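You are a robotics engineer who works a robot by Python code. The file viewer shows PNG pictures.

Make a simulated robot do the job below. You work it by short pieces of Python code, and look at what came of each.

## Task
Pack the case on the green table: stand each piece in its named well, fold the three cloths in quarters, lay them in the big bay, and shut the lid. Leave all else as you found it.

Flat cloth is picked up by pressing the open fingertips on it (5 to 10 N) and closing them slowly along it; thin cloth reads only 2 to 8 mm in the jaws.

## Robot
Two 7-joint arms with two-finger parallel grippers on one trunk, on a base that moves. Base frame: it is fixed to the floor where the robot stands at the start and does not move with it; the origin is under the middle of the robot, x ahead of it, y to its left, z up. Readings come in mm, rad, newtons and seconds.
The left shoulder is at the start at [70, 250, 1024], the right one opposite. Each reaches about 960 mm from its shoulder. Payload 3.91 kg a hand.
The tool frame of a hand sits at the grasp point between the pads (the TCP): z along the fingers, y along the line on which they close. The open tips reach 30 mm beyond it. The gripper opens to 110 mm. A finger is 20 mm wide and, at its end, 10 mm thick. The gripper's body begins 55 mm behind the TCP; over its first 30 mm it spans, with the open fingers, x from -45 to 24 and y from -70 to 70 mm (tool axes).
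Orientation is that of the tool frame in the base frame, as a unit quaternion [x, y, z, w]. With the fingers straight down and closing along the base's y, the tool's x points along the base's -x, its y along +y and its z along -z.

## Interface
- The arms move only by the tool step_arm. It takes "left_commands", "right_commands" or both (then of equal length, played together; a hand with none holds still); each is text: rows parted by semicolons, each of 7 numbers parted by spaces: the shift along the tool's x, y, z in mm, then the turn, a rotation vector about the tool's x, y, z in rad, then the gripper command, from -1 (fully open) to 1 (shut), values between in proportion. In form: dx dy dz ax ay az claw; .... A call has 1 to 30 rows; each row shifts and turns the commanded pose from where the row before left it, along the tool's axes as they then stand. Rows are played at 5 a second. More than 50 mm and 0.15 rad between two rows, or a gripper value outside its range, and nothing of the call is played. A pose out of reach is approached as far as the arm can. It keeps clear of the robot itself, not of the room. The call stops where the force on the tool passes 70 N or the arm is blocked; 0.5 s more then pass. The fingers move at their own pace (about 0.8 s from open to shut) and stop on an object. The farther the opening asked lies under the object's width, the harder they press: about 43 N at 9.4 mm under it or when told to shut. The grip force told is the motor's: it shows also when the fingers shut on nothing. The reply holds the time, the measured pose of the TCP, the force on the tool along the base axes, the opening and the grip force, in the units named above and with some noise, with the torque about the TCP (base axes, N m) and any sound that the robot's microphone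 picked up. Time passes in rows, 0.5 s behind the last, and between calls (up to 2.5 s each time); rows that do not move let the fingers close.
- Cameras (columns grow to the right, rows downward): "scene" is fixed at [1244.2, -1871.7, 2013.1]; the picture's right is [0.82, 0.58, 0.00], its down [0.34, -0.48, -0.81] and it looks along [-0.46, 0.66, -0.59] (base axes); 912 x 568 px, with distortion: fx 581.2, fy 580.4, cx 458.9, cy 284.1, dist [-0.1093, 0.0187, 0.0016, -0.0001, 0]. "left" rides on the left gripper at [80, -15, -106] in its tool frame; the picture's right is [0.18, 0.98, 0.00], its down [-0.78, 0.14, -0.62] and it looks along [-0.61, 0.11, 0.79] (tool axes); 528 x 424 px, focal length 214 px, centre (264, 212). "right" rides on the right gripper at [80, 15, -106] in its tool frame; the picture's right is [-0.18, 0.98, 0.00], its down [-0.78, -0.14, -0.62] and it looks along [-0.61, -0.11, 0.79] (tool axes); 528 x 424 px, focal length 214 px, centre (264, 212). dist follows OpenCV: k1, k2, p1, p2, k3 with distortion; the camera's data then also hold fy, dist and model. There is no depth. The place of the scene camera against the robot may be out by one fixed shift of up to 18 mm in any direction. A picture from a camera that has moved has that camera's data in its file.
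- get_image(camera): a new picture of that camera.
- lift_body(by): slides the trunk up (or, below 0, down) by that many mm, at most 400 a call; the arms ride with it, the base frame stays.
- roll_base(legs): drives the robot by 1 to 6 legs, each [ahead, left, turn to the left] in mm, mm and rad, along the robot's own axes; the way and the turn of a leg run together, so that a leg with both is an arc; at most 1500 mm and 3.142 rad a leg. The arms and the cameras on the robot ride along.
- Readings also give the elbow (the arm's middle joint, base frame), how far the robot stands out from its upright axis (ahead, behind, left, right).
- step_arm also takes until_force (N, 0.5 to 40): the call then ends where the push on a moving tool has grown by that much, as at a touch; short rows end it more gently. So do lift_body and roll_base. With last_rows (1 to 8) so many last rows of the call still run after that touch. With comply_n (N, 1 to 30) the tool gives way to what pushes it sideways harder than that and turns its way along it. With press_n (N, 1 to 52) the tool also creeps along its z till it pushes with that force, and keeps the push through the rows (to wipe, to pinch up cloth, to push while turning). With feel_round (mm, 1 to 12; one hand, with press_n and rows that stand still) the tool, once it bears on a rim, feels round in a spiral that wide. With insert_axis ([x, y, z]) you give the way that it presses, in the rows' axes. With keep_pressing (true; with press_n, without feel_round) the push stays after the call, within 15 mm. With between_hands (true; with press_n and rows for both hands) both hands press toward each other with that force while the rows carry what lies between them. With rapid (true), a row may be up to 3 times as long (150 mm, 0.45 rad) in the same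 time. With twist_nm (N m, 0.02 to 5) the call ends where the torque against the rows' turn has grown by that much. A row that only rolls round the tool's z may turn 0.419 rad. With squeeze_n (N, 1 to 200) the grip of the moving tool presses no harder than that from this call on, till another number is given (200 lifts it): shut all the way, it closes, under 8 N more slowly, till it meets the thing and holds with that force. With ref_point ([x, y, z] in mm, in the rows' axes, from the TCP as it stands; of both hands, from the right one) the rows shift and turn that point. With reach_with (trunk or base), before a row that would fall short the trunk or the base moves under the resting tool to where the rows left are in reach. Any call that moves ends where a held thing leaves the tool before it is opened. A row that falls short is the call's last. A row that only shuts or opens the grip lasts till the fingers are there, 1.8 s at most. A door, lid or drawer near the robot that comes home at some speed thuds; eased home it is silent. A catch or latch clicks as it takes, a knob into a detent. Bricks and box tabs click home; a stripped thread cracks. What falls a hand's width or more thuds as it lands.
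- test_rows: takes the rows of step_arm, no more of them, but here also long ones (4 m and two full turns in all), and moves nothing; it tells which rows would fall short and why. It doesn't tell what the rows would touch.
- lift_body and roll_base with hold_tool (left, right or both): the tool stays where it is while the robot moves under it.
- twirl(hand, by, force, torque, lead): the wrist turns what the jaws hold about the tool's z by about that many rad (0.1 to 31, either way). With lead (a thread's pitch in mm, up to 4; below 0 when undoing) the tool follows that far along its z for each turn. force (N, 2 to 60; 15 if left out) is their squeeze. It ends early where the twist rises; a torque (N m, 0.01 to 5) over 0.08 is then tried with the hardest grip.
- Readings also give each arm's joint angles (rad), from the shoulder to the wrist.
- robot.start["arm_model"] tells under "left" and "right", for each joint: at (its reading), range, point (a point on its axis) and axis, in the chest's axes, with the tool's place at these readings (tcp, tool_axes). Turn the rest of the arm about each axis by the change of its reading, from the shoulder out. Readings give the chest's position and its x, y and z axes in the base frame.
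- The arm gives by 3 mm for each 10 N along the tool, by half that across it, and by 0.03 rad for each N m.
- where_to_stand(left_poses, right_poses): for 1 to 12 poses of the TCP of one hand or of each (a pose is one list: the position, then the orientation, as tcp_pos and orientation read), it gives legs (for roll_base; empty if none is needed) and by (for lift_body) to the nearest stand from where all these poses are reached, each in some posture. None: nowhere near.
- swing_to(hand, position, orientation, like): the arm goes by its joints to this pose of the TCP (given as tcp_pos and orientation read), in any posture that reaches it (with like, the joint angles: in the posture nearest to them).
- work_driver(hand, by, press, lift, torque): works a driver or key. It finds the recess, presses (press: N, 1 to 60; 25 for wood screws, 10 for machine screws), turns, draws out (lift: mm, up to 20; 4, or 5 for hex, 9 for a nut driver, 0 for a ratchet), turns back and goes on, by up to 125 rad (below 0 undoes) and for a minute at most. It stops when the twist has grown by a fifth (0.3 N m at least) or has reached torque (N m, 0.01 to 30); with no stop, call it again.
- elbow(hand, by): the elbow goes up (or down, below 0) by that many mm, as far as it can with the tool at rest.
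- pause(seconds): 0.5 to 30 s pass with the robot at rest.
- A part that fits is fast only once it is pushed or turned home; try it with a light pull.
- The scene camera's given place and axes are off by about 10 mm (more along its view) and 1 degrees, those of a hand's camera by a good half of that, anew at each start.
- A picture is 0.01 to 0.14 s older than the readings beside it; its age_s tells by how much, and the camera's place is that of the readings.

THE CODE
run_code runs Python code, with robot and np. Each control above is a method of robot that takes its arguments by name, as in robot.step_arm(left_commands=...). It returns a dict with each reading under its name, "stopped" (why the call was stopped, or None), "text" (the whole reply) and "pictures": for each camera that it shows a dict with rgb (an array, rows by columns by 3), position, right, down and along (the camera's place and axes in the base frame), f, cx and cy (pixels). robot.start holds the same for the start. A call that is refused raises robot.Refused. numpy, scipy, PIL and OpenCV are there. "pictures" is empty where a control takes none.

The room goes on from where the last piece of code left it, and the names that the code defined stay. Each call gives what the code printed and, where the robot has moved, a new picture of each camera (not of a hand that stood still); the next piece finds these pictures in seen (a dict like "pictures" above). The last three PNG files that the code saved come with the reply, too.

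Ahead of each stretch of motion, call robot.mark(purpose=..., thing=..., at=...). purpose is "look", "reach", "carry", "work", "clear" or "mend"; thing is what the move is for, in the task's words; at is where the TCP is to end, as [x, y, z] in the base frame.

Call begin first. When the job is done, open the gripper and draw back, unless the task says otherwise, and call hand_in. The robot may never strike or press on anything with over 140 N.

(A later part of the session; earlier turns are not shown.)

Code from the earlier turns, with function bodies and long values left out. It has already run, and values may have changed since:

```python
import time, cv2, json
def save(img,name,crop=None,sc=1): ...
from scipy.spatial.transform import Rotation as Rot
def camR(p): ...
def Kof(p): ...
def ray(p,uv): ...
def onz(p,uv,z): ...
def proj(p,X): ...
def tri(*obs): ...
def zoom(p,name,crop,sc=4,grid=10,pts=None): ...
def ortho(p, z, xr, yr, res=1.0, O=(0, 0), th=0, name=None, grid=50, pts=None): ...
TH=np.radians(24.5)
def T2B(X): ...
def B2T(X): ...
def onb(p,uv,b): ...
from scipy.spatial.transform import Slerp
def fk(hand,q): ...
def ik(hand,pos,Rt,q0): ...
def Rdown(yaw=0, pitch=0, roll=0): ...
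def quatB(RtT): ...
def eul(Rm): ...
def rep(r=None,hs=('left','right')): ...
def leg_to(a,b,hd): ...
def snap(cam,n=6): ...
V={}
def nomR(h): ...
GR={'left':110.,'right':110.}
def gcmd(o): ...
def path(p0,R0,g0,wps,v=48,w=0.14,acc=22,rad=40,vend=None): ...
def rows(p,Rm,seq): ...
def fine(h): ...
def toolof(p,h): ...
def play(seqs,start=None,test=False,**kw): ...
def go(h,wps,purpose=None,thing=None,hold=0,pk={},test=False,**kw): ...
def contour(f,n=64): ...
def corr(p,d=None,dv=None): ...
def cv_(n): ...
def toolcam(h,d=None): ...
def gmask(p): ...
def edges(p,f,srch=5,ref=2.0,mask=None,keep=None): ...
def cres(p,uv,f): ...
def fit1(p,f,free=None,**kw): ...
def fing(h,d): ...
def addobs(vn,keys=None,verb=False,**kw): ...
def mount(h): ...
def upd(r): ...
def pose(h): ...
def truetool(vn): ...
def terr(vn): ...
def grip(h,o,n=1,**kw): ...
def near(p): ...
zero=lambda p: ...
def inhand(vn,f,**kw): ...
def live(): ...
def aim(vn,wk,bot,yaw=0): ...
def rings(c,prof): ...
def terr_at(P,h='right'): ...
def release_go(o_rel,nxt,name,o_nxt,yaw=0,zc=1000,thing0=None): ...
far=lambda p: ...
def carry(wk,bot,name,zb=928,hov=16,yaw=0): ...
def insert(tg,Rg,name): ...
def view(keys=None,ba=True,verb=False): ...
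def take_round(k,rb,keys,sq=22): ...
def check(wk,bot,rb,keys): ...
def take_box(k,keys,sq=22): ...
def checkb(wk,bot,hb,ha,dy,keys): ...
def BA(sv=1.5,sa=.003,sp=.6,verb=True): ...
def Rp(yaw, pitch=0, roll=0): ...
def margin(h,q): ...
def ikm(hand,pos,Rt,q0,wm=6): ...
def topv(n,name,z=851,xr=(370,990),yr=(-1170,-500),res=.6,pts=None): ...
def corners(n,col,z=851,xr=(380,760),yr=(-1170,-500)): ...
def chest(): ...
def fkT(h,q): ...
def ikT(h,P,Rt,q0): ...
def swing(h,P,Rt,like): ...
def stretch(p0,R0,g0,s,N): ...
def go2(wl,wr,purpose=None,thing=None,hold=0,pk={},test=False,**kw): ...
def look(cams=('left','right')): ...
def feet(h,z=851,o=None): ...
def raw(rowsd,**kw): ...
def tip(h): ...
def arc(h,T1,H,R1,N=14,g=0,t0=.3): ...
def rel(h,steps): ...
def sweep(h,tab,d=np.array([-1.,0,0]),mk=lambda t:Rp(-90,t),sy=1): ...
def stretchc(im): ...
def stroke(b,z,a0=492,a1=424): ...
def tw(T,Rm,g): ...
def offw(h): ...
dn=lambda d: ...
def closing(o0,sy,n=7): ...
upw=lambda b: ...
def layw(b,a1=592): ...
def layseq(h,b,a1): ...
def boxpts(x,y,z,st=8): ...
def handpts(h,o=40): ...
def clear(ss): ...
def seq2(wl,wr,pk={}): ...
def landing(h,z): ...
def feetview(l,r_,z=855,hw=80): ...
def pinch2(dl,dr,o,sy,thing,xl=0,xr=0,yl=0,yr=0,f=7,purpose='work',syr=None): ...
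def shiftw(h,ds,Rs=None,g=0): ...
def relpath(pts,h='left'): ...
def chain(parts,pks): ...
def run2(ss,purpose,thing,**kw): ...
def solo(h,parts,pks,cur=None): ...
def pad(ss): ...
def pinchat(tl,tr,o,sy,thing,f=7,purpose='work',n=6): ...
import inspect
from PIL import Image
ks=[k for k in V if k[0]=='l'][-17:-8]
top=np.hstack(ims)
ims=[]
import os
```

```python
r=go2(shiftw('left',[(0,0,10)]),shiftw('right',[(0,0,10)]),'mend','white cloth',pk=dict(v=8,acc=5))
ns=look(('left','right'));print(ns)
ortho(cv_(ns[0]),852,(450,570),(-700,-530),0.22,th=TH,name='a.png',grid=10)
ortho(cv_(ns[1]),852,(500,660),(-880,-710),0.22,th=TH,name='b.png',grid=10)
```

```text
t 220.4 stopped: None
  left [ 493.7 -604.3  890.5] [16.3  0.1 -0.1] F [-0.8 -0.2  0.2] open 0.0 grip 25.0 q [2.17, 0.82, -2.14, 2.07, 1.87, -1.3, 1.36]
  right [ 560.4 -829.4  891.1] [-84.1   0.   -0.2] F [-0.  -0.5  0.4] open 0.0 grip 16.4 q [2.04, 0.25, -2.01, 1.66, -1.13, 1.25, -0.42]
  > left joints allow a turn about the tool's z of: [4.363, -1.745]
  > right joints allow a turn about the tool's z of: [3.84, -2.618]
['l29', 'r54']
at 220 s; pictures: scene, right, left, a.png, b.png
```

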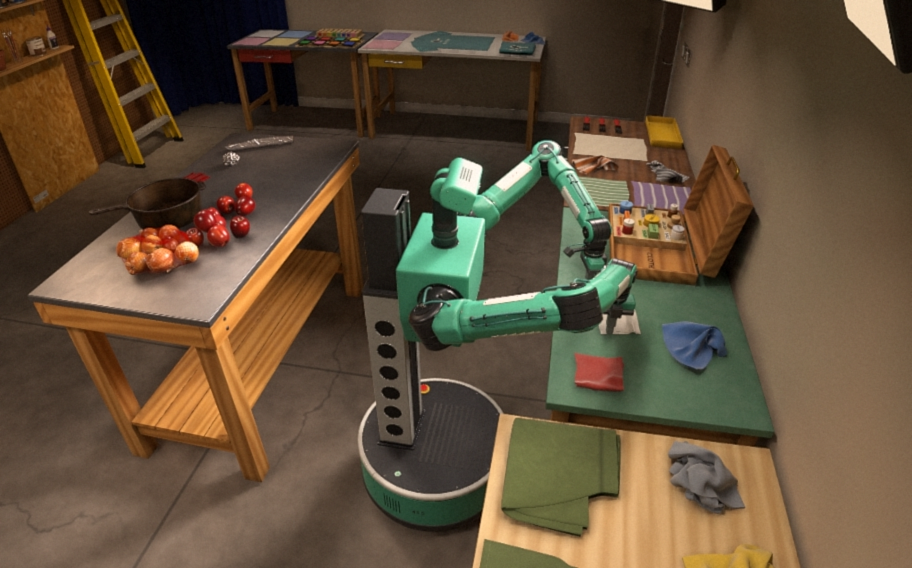

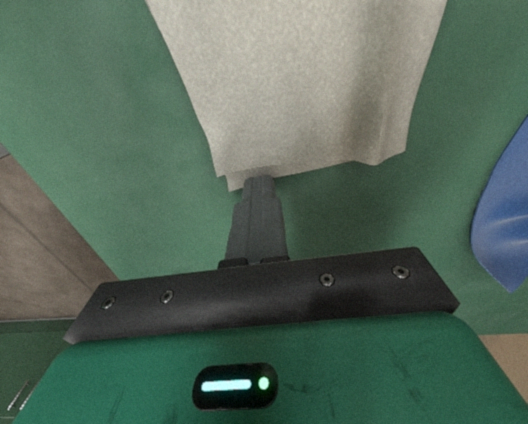

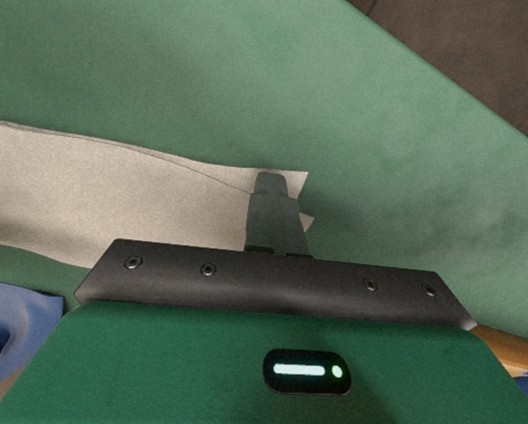

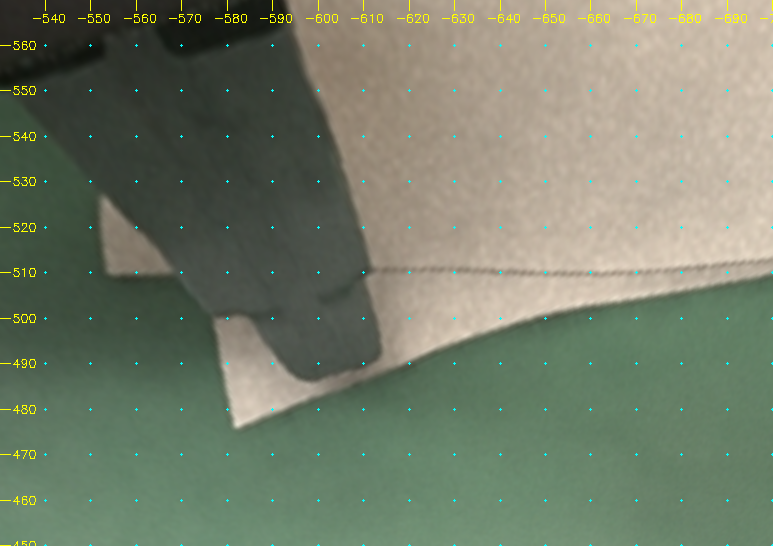

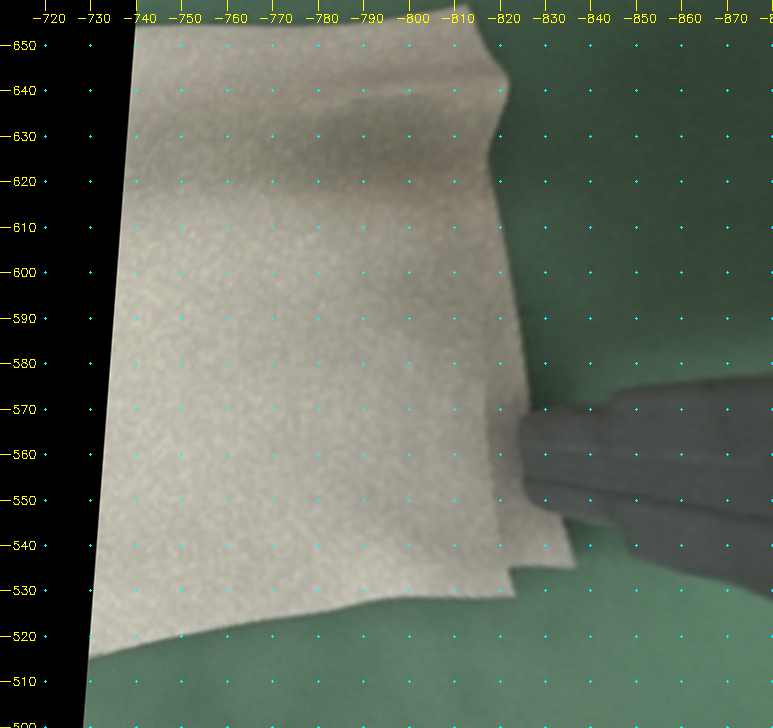

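```python
RL=Rp(18.7,0,0);RR=Rp(-85.4,0,-5)
TL=np.array([491.3,-610.7,854.]);TR=np.array([567.,-829.5,854.])
ss={'left':[],'right':[]}
for h,T,Rm in (('left',TL,RL),('right',TR,RR)):
    ss[h]=path(*pose(h),0,[tw(T+[0,0,9],Rm,40)],v=5,acc=3)
    print(len(ss[h]))
ss={h:s+[s[-1]]*(4-len(s)) if len(s)<4 else s for h,s in ss.items()}
r=run2(ss,'mend','white cloth')
ns=look(('left','right'));print(ns);feetview(*ns,z=852,hw=60)
```

```text
3
3
t 221.9 stopped: None
  left [ 491.2 -610.5  893.7] [18.6 -0.   0.2] F [-0.9 -0.   0.3] open 40.1 grip 0.0 q [2.17, 0.81, -2.13, 2.07, 1.88, -1.31, 1.41]
  right [ 567.4 -826.6  893.1] [-85.5   4.9  -0.5] F [-0.6 -0.5  0.2] open 39.9 grip 0.0 q [2.05, 0.19, -2.03, 1.6, -1.12, 1.31, -0.4]
  > left joints allow a turn about the tool's z of: [4.363, -1.745]
  > right joints allow a turn about the tool's z of: [3.665, -2.618]
['l30', 'r55']
left gap along the tool 11.6
right gap along the tool 10.1
at 222 s; pictures: scene, right, left, a.png, b.png
```

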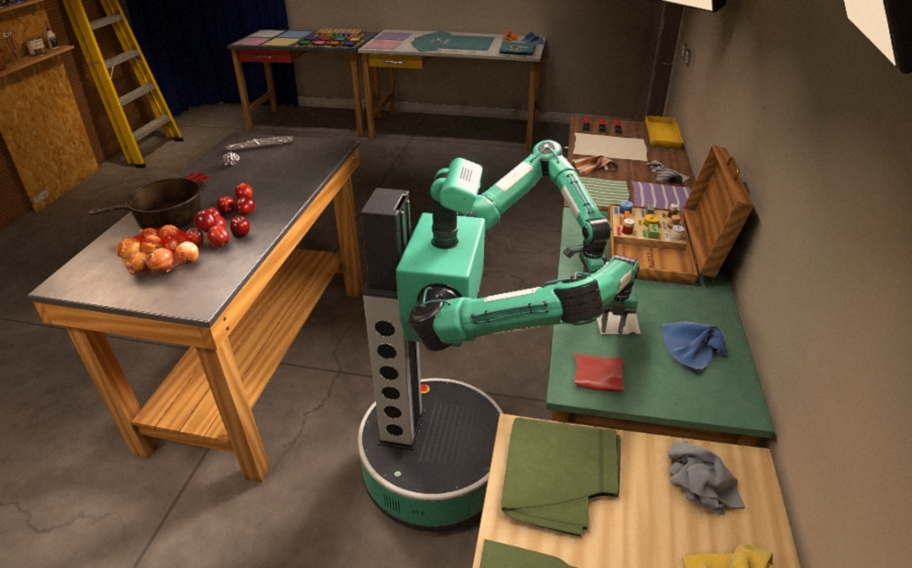

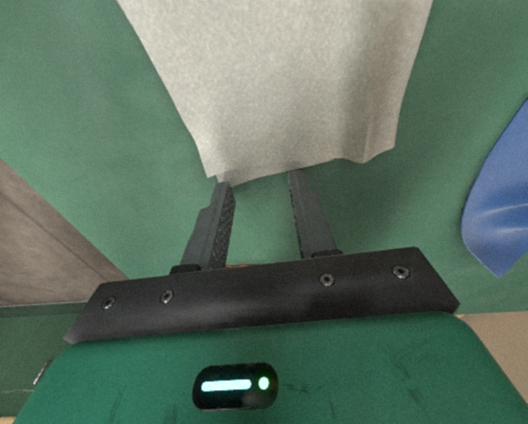

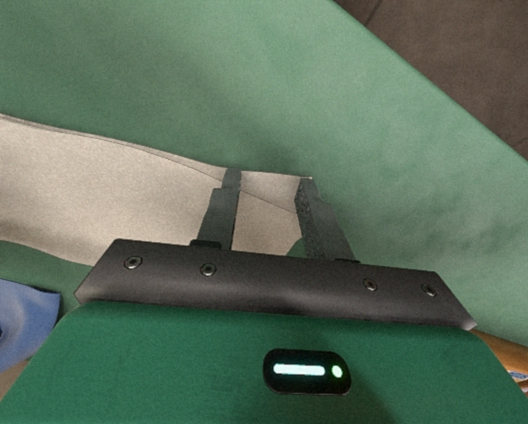

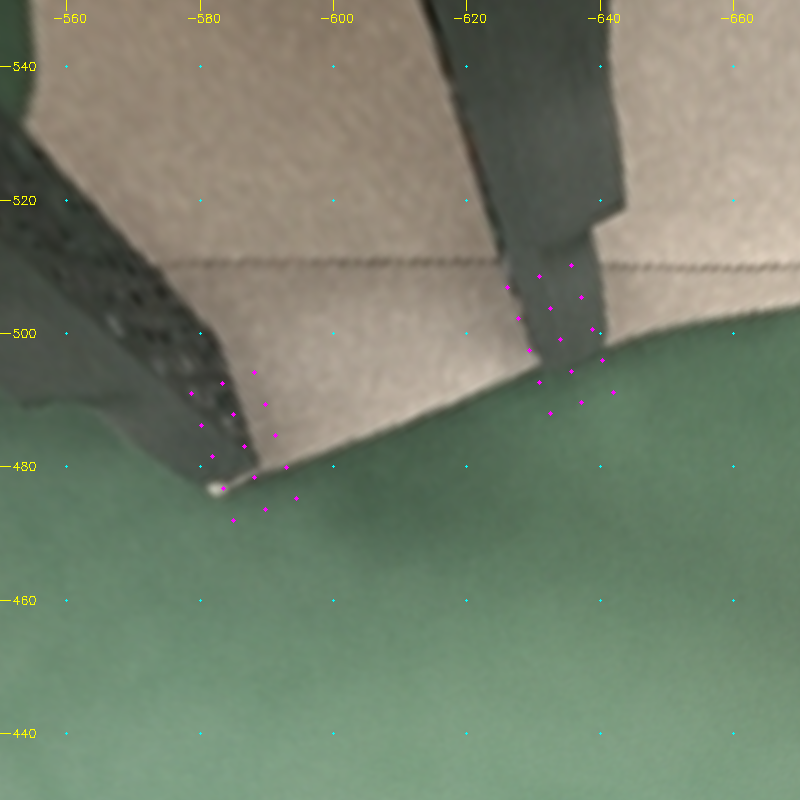

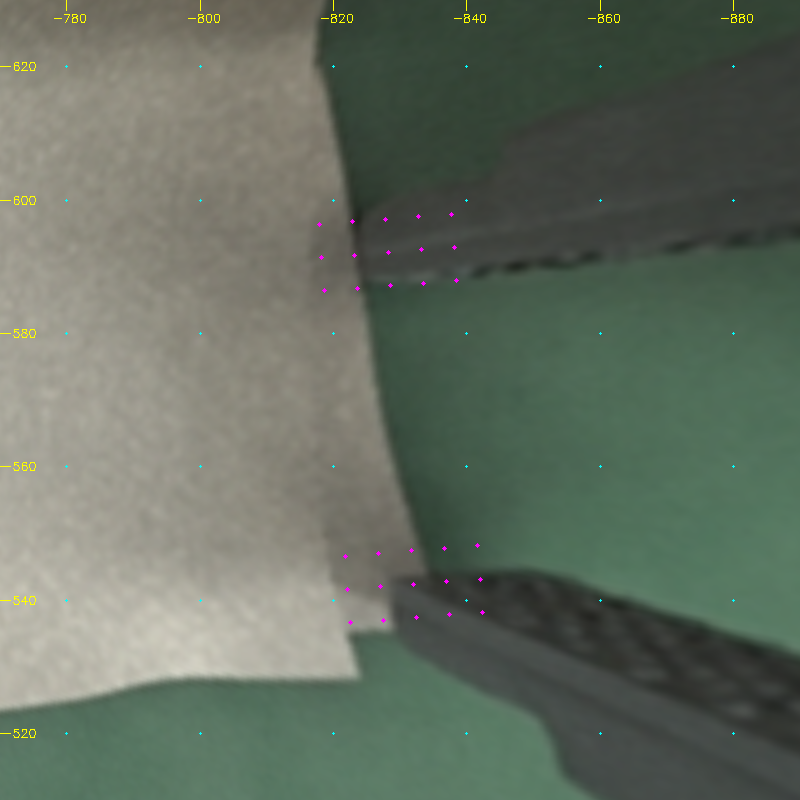

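```python
r=pinchat((TL+[0.8,-1.5,0],RL),(TR+[0.5,1.0,0],RR),40,{'left':-20,'right':20},'white cloth',f=7,purpose='mend',n=7)
ns=look(('left','right'));print(ns)
ortho(cv_(ns[0]),852,(450,570),(-700,-530),0.22,th=TH,name='a.png',grid=10)
ortho(cv_(ns[1]),852,(500,660),(-880,-710),0.22,th=TH,name='b.png',grid=10)
```

```text
t 223.5 stopped: None
  left [ 491.8 -612.2  884.5] [18.6  0.4 -0.3] F [-2.3 -0.3  7.4] open 39.9 grip 0.0 q [2.15, 0.81, -2.13, 2.08, 1.86, -1.28, 1.42]
  right [ 566.8 -826.   884.2] [-85.6   4.7  -0.1] F [0.6 0.1 7.2] open 39.7 grip 0.1 q [2.03, 0.19, -2.03, 1.61, -1.14, 1.3, -0.39]
  > left joints allow a turn about the tool's z of: [4.363, -1.745]
  > right joints allow a turn about the tool's z of: [3.665, -2.618]
t 225.6 stopped: None
  left [ 498.  -631.1  884.5] [18.6  0.5 -0.3] F [-1.5  1.1  7.4] open 2.3 grip 43.5 q [2.13, 0.76, -2.11, 2.05, 1.86, -1.27, 1.45]
  right [ 586.  -823.6  884.2] [-85.2   4.7  -0. ] F [-2.5  0.1  5.8] open 1.9 grip 42.0 q [2.01, 0.18, -2.03, 1.54, -1.14, 1.31, -0.44]
  > left joints allow a turn about the tool's z of: [4.363, -1.745]
  > right joints allow a turn about the tool's z of: [3.665, -2.618]
['l31', 'r56']
at 226 s; pictures: scene, right, left, a.png, b.png
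```

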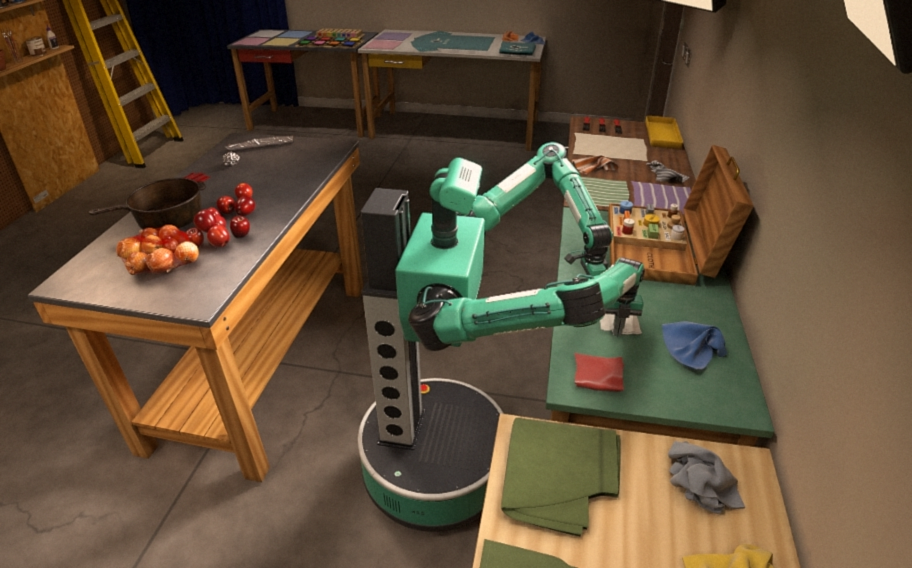

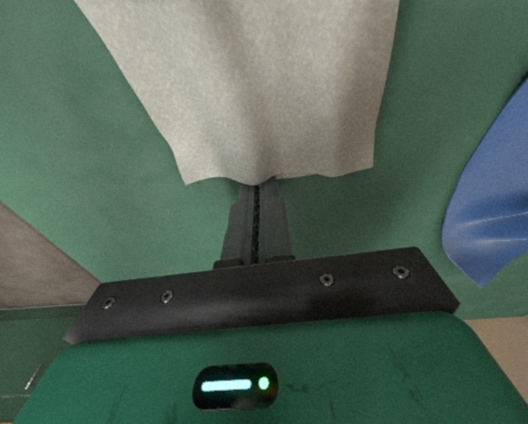

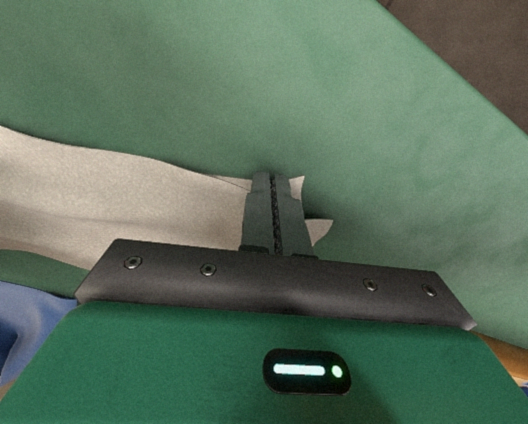

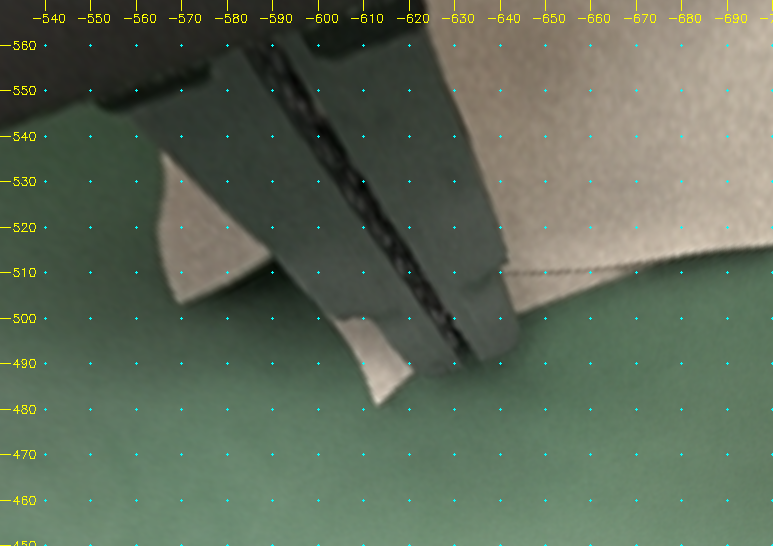

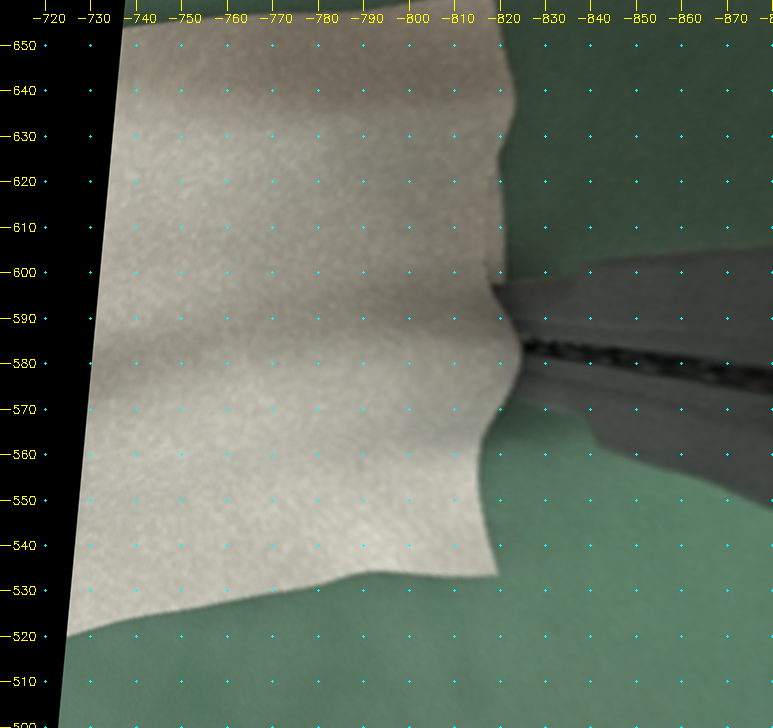

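```python
wl=[tw((505,-630,880),Rp(16,0),0),tw((600,-622,1030),Rp(8,6),0),tw((700,-616,1137),Rp(0,12),0)]
wr=[tw((588,-825,874),Rp(-86,0,-4),0),tw((630,-830,1000),Rp(-90,6,0),0),tw((703,-828,1099),Rp(-94,12,0),0)]
ss=seq2(wl,wr,dict(v=30,acc=9,rad=40))
print(len(ss['left']),clear(ss))
print([round(float(np.linalg.norm((a[0]+a[1][:,2]*30)-(b[0]+b[1][:,2]*30)))) for a,b in zip(ss['left'],ss['right'])])
play(ss,test=True)
```

```text
15 [30 29 28 29 31 33 35 37 38 38 38 38 39 40 40]
[213, 213, 211, 210, 210, 210, 211, 211, 212, 212, 213, 214, 214, 215, 215]
every row is in reach
at 226 s; pictures: scene
```

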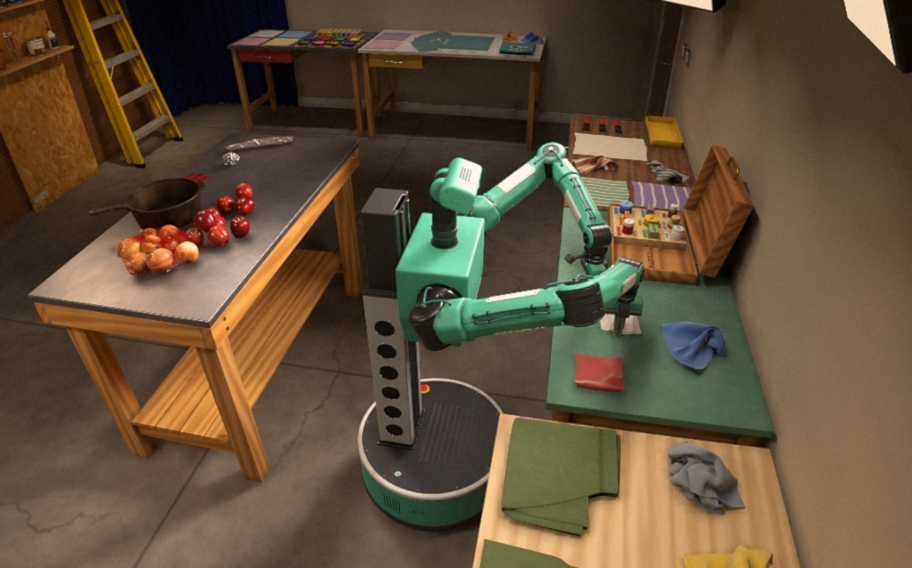

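```python
r=run2(ss,'mend','white cloth')
ns=look(('left','right','scene'));print(ns)
zoom(V[ns[2]],'a.png',(520,160,780,400),4,20)
```

```text
t 229.5 stopped: None
  left [ 696.8 -617.4 1162.5] [ 0.2 11.5  0.1] F [-1.3 -0.6  0.2] open 2.1 grip 42.8 q [2.24, 0.45, -1.89, 1.12, 1.99, -1.66, 0.61]
  right [ 697.8 -828.7 1124.5] [-93.9  -0.6  11.7] F [-0.2 -0.   0.2] open 1.9 grip 42.0 q [2.19, 0.09, -1.9, 0.99, -1.08, 1.57, -0.65]
  > left joints allow a turn about the tool's z of: [3.665, -2.618]
  > right joints allow a turn about the tool's z of: [3.84, -2.269]
['l32', 'r57', 's18']
at 230 s; pictures: scene, right, left, a.png
```

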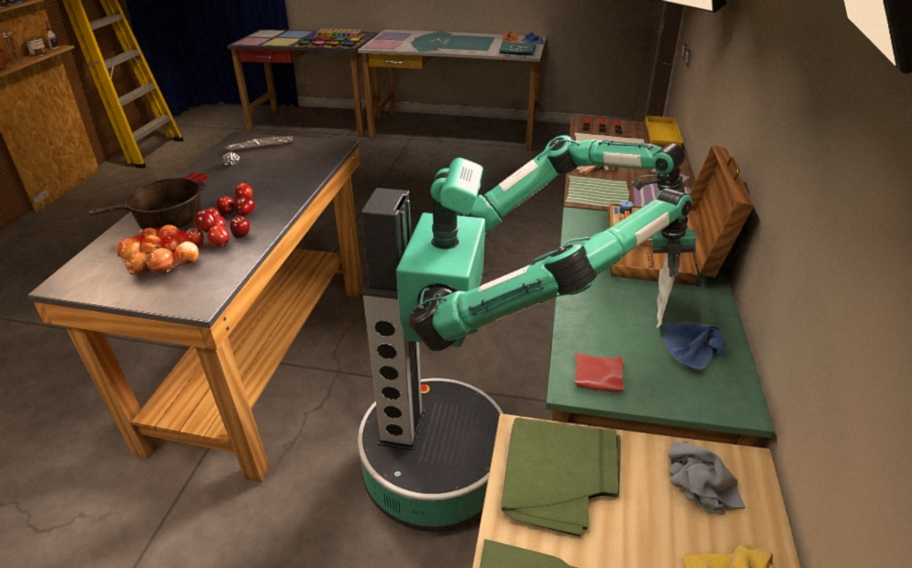

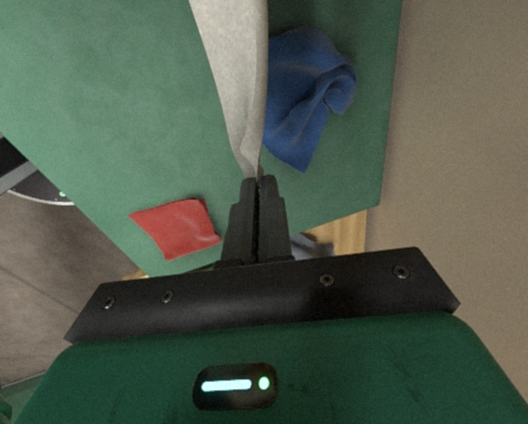

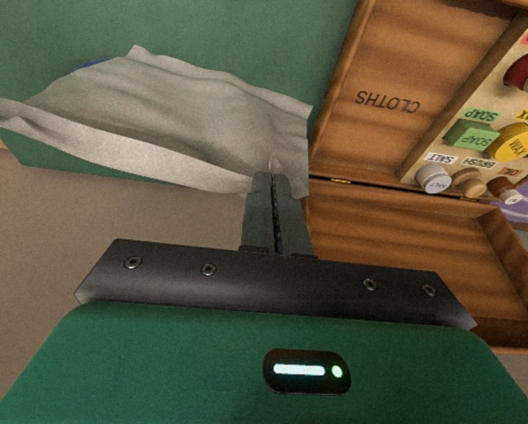

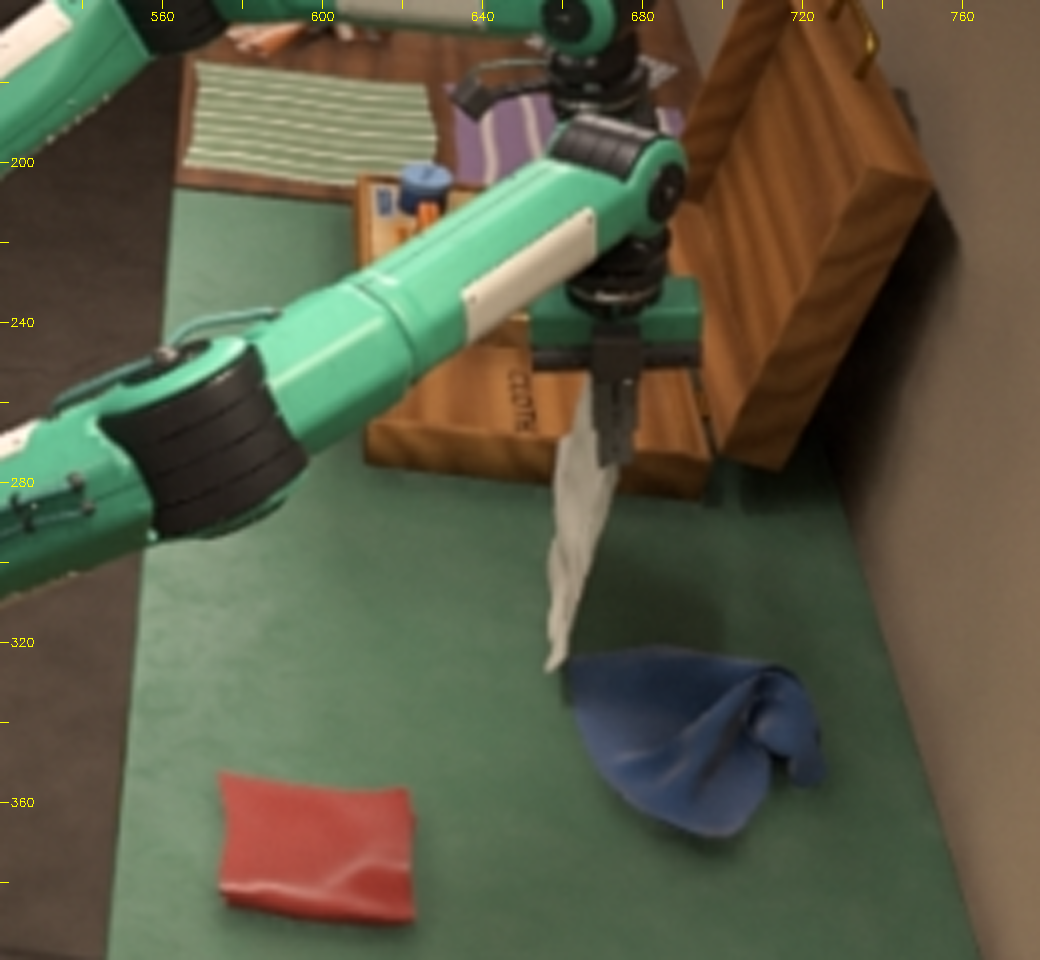

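```python
zoom(V['l32'],'a.png',(0,20,330,220),4,10)
zoom(V['s18'],'b.png',(640,255,700,340),10,5)
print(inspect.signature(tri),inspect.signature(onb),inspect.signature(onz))
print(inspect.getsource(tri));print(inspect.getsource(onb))
```

```text
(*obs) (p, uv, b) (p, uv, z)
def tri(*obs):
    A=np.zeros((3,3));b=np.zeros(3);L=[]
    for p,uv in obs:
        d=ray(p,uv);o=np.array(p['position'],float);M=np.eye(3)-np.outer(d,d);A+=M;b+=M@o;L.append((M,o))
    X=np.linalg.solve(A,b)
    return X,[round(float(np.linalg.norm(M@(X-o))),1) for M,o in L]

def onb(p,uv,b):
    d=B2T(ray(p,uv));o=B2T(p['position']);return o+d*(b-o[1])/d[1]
at 230 s; pictures: a.png, b.png
```

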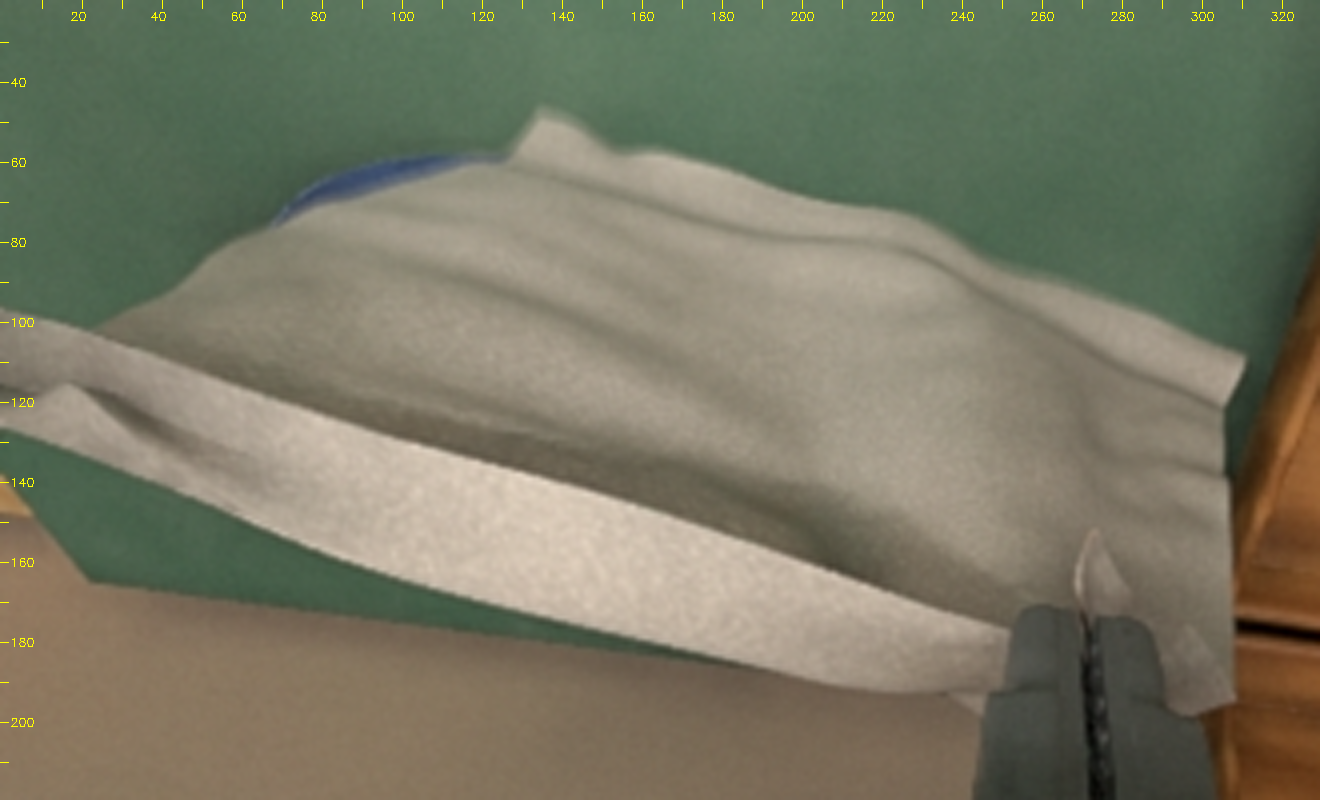

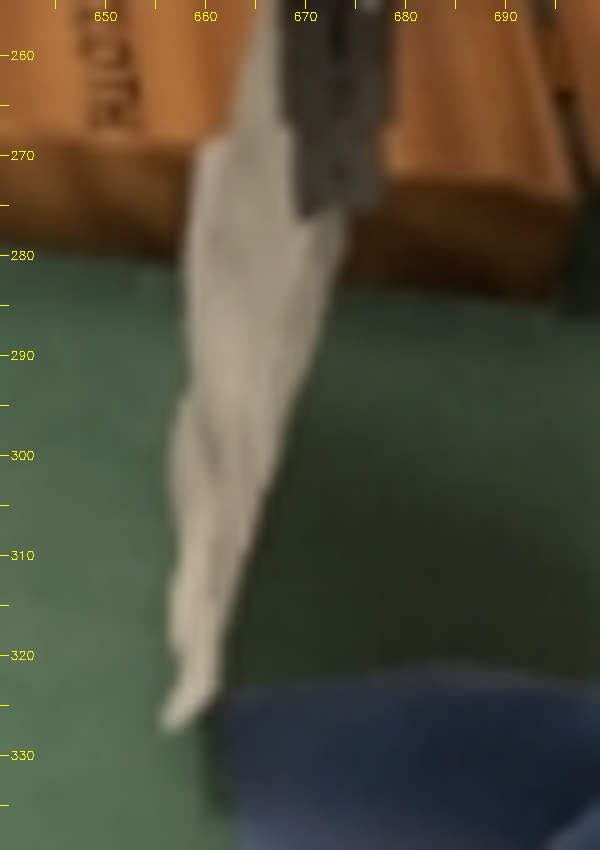

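```python
L=cv_('l32');S=cv_('s18')
X,e=tri((L,(134.5,46)),(S,(655.7,327.5)));print('right lower corner',B2T(X).round(),e)
X,e=tri((L,(126,60)),(S,(661,323.5)));print('right bend',B2T(X).round(),e)
X,e=tri((L,(311,108.5)),(S,(656.5,297)));print('left lower corner?',B2T(X).round(),e)
for z in (860,870,880,890,900):
    q=onz(L,(311,108.5),z);print(z,B2T(q).round(),proj(S,q).round(1), B2T(onz(L,(305.5,121.5),z+14)).round())
print(tip('left').round(),tip('right').round())
```

```text
right lower corner [ 703. -809.  878.] [3.8, 3.8]
right bend [ 714. -814.  900.] [4.5, 4.5]
left lower corner? [ 760. -519.  790.] [17.6, 17.6]
860 [ 752. -534.  860.] [663.8 282. ] [ 770. -540.  874.]
870 [ 748. -537.  870.] [663.3 280. ] [ 765. -543.  884.]
880 [ 744. -539.  880.] [662.9 277.9] [ 761. -545.  894.]
890 [ 740. -542.  890.] [662.4 275.8] [ 757. -548.  904.]
900 [ 737. -545.  900.] [662.  273.7] [ 752. -550.  914.]
[ 703. -617. 1133.] [ 704. -829. 1095.]
at 230 s; pictures: none, as the robot has not moved
```

```python
RLf=Rp(0,0);RRf=Rp(-95,0,-3)
wl=[tw((703,-617,1110),Rp(0,12),0),tw((645,-617,1089),Rp(0,10),0),tw((468,-617,905),Rp(0,2),0),tw((420,-617,859),RLf,0)]
wr=[tw((705,-829,1072),Rp(-94,12),0),tw((648,-829,1051),Rp(-94,10),0),tw((490,-831,886),Rp(-95,2,-2),0),tw((467,-832,859),RRf,0)]
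# one clock for both hands: sample the left path, then take the right hand at the same share of each leg
def twin(wl,wr,pk):
    sl=path(*pose('left'),GR['left'],wl,**pk)
    idx=path(*pose('left'),0.,[(p,R_,float(i+1)) for i,(p,R_,g) in enumerate(wl)],**pk)
    PL=np.array([pose('left')[0]]+[w[0] for w in wl]);PR=np.array([pose('right')[0]]+[w[0] for w in wr])
    S_=Slerp(range(len(PR)),Rot.from_matrix(np.array([pose('right')[1]]+[w[1] for w in wr])));G=[GR['right']]+[w[2] for w in wr]
    sr=[]
    for (p,_,t) in idx:
        t=min(t,len(PR)-1);off=np.array([np.interp(t,range(len(PR)),(PR-PL)[:,k]) for k in range(3)])
        sr.append((p+off,S_(t).as_matrix(),float(np.interp(t,range(len(PR)),G))))
    return {'left':sl,'right':sr}
ss=twin(wl,wr,dict(v=26,acc=9,rad=14))
print(len(ss['left']),clear(ss))
for a,b in zip(ss['left'],ss['right']):
    A=a[0]+a[1][:,2]*30;B=b[0]+b[1][:,2]*30;print(A.round(),B.round(),round(np.linalg.norm(A-B)))
play(ss,test=True)
```

```text
18 [39 40 40 40 40 39 39 38 38 37 37 37 36 36 35 35 35 35]
[ 703. -617. 1124.] [ 704. -829. 1086.] 215
[ 697. -617. 1109.] [ 699. -829. 1071.] 215
[ 673. -617. 1099.] [ 676. -829. 1061.] 215
[ 649. -617. 1090.] [ 652. -829. 1052.] 215
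[ 630. -617. 1073.] [ 635. -829. 1037.] 215
[ 612. -617. 1055.] [ 619. -829. 1020.] 215
[ 595. -617. 1037.] [ 603. -830. 1004.] 215
[ 577. -617. 1018.] [ 587. -830.  987.] 215
[ 559. -617. 1000.] [ 571. -830.  971.] 215
[ 542. -617.  981.] [ 556. -830.  954.] 215
[ 524. -617.  963.] [ 540. -830.  938.] 215
[ 506. -617.  945.] [ 524. -831.  922.] 216
[ 488. -617.  926.] [ 508. -831.  905.] 216
[ 471. -617.  908.] [ 492. -831.  889.] 216
[ 452. -617.  890.] [ 483. -831.  877.] 217
[ 435. -617.  874.] [ 474. -832.  868.] 218
[ 424. -617.  863.] [ 469. -832.  862.] 220
[ 420. -617.  859.] [ 467. -832.  859.] 220
every row is in reach
at 230 s; pictures: scene
```

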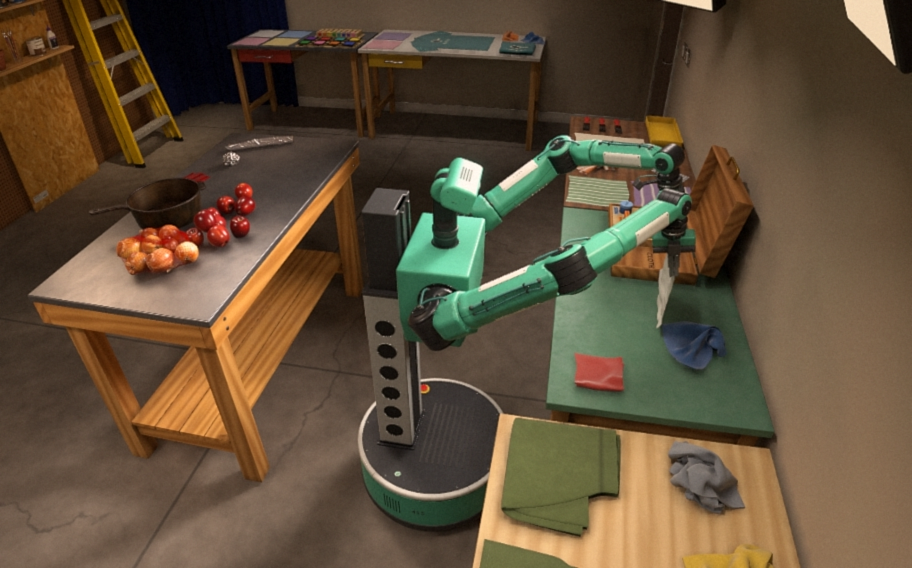

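```python
r=run2(ss,'mend','white cloth')
ns=look(('left','right','scene'));print(ns)
ortho(cv_(ns[2]),853,(380,800),(-950,-450),0.6,th=TH,name='a.png')
ortho(cv_(ns[1]),853,(380,760),(-900,-520),0.5,th=TH,name='b.png')
```

```text
t 234.3 stopped: None
  left [ 419.2 -615.9  887.8] [-0.1  0.1 -0.1] F [ 0.2 -5.3  0.5] open 1.9 grip 43.0 q [2.17, 0.89, -2.08, 2.29, 1.83, -1.32, 1.25]
  right [ 466.6 -828.4  887.9] [-95.1   3.    0.4] F [-1.3  4.7  0. ] open 1.9 grip 42.2 q [2.13, 0.24, -2.02, 1.92, -1.13, 1.19, 0.0]
  > left joints allow a turn about the tool's z of: [4.189, -1.92]
  > right joints allow a turn about the tool's z of: [3.665, -3.142]
['l33', 'r58', 's19']
at 234 s; pictures: scene, right, left, a.png, b.png
```

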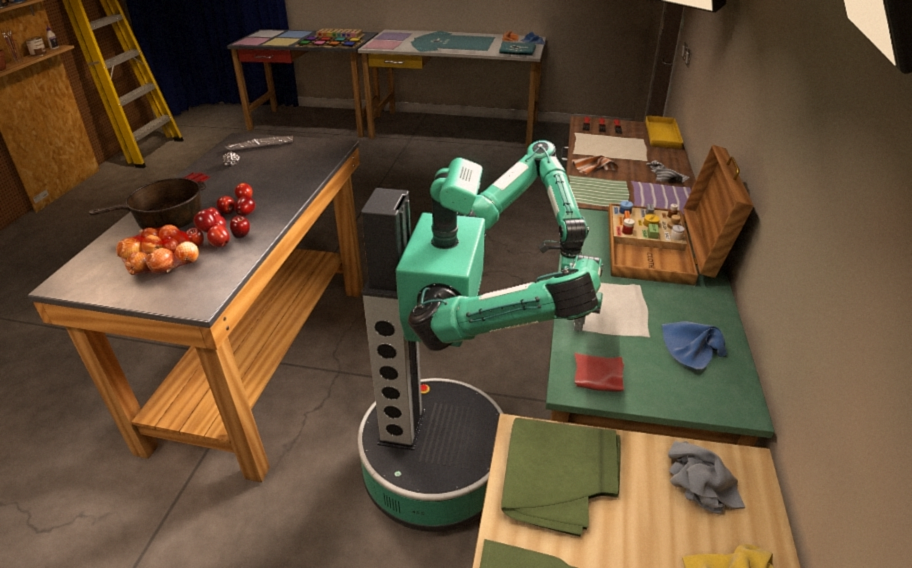

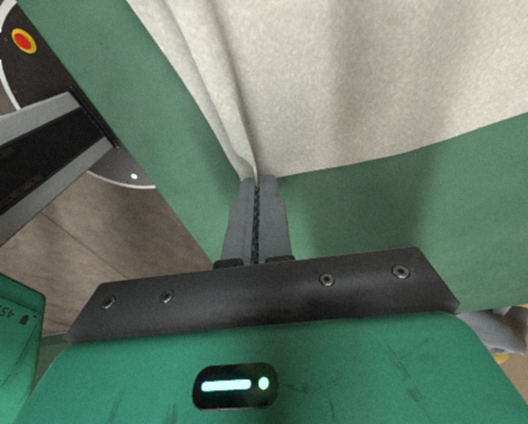

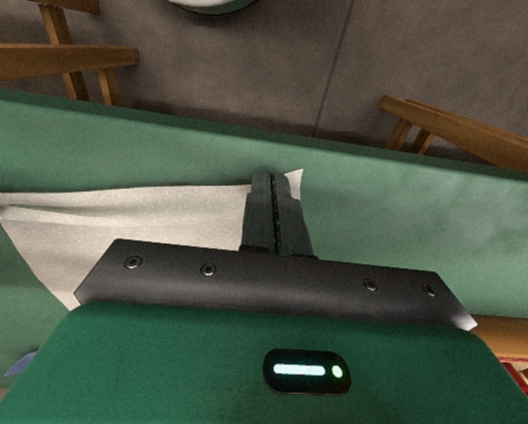

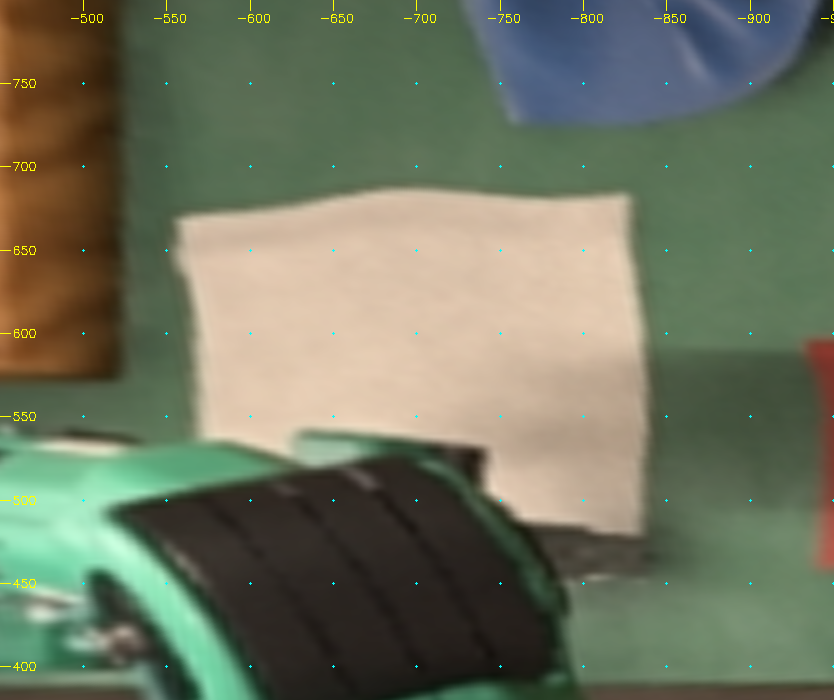

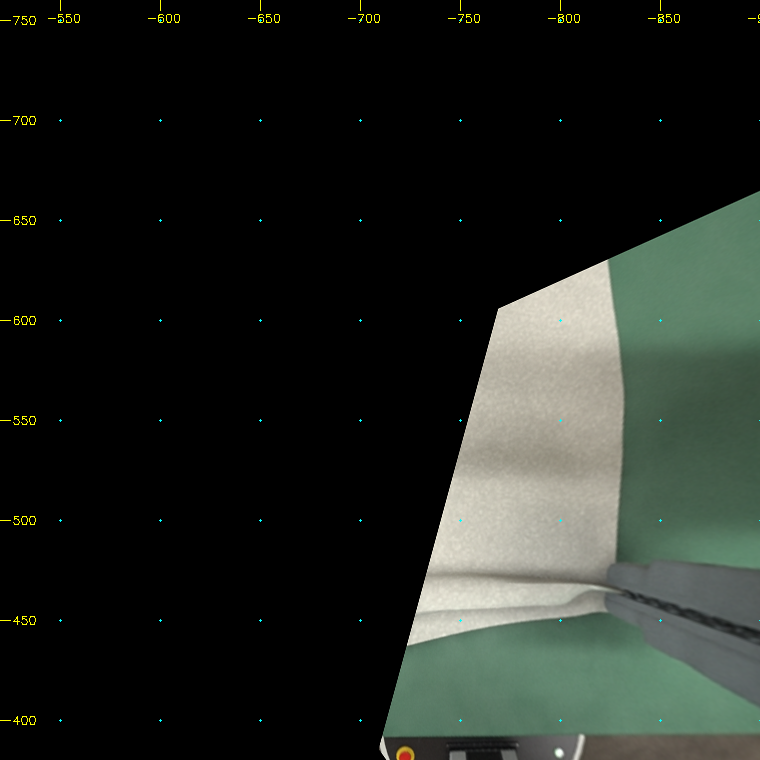

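```python
robot.mark(purpose='clear',thing='white cloth',at=[float(x) for x in T2B(pose('right')[0]+[-19,0,-4])])
def opening(o1,sy,n=6,dz=3.0,dx=0):
    return [[dx/2,0,dz*.6,0,0,0,1],[dx/2,0,dz*.4,0,0,0,1],[0,0,0,0,0,0,1]]+[[0,sy/n,0,0,0,0,gcmd(2+(o1-2)*(i+1)/n)] for i in range(n)]
r=raw({'left':opening(40,19),'right':opening(40,-19,dx=1.0)},press_n=4.5)
ns=look(('left','right'));print(ns)
ortho(cv_(ns[0]),852,(380,520),(-760,-520),0.3,th=TH,name='a.png',grid=20)
ortho(cv_(ns[1]),852,(380,620),(-880,-680),0.3,th=TH,name='b.png',grid=20)
```

```text
t 236.4 stopped: None
  left [ 419.3 -596.8  883.6] [-0.1  0.  -0.1] F [-1.3 -2.2  4.5] open 40.3 grip 0.0 q [2.17, 0.95, -2.09, 2.29, 1.81, -1.34, 1.2]
  right [ 448.7 -827.   884.6] [-95.3   3.3   0.3] F [0.5 0.6 2.9] open 39.9 grip 0.0 q [2.13, 0.23, -2.01, 1.96, -1.14, 1.18, 0.05]
  > left joints allow a turn about the tool's z of: [4.189, -1.92]
  > right joints allow a turn about the tool's z of: [3.665, -3.142]
['l34', 'r59']
at 236 s; pictures: scene, right, left, a.png, b.png
```

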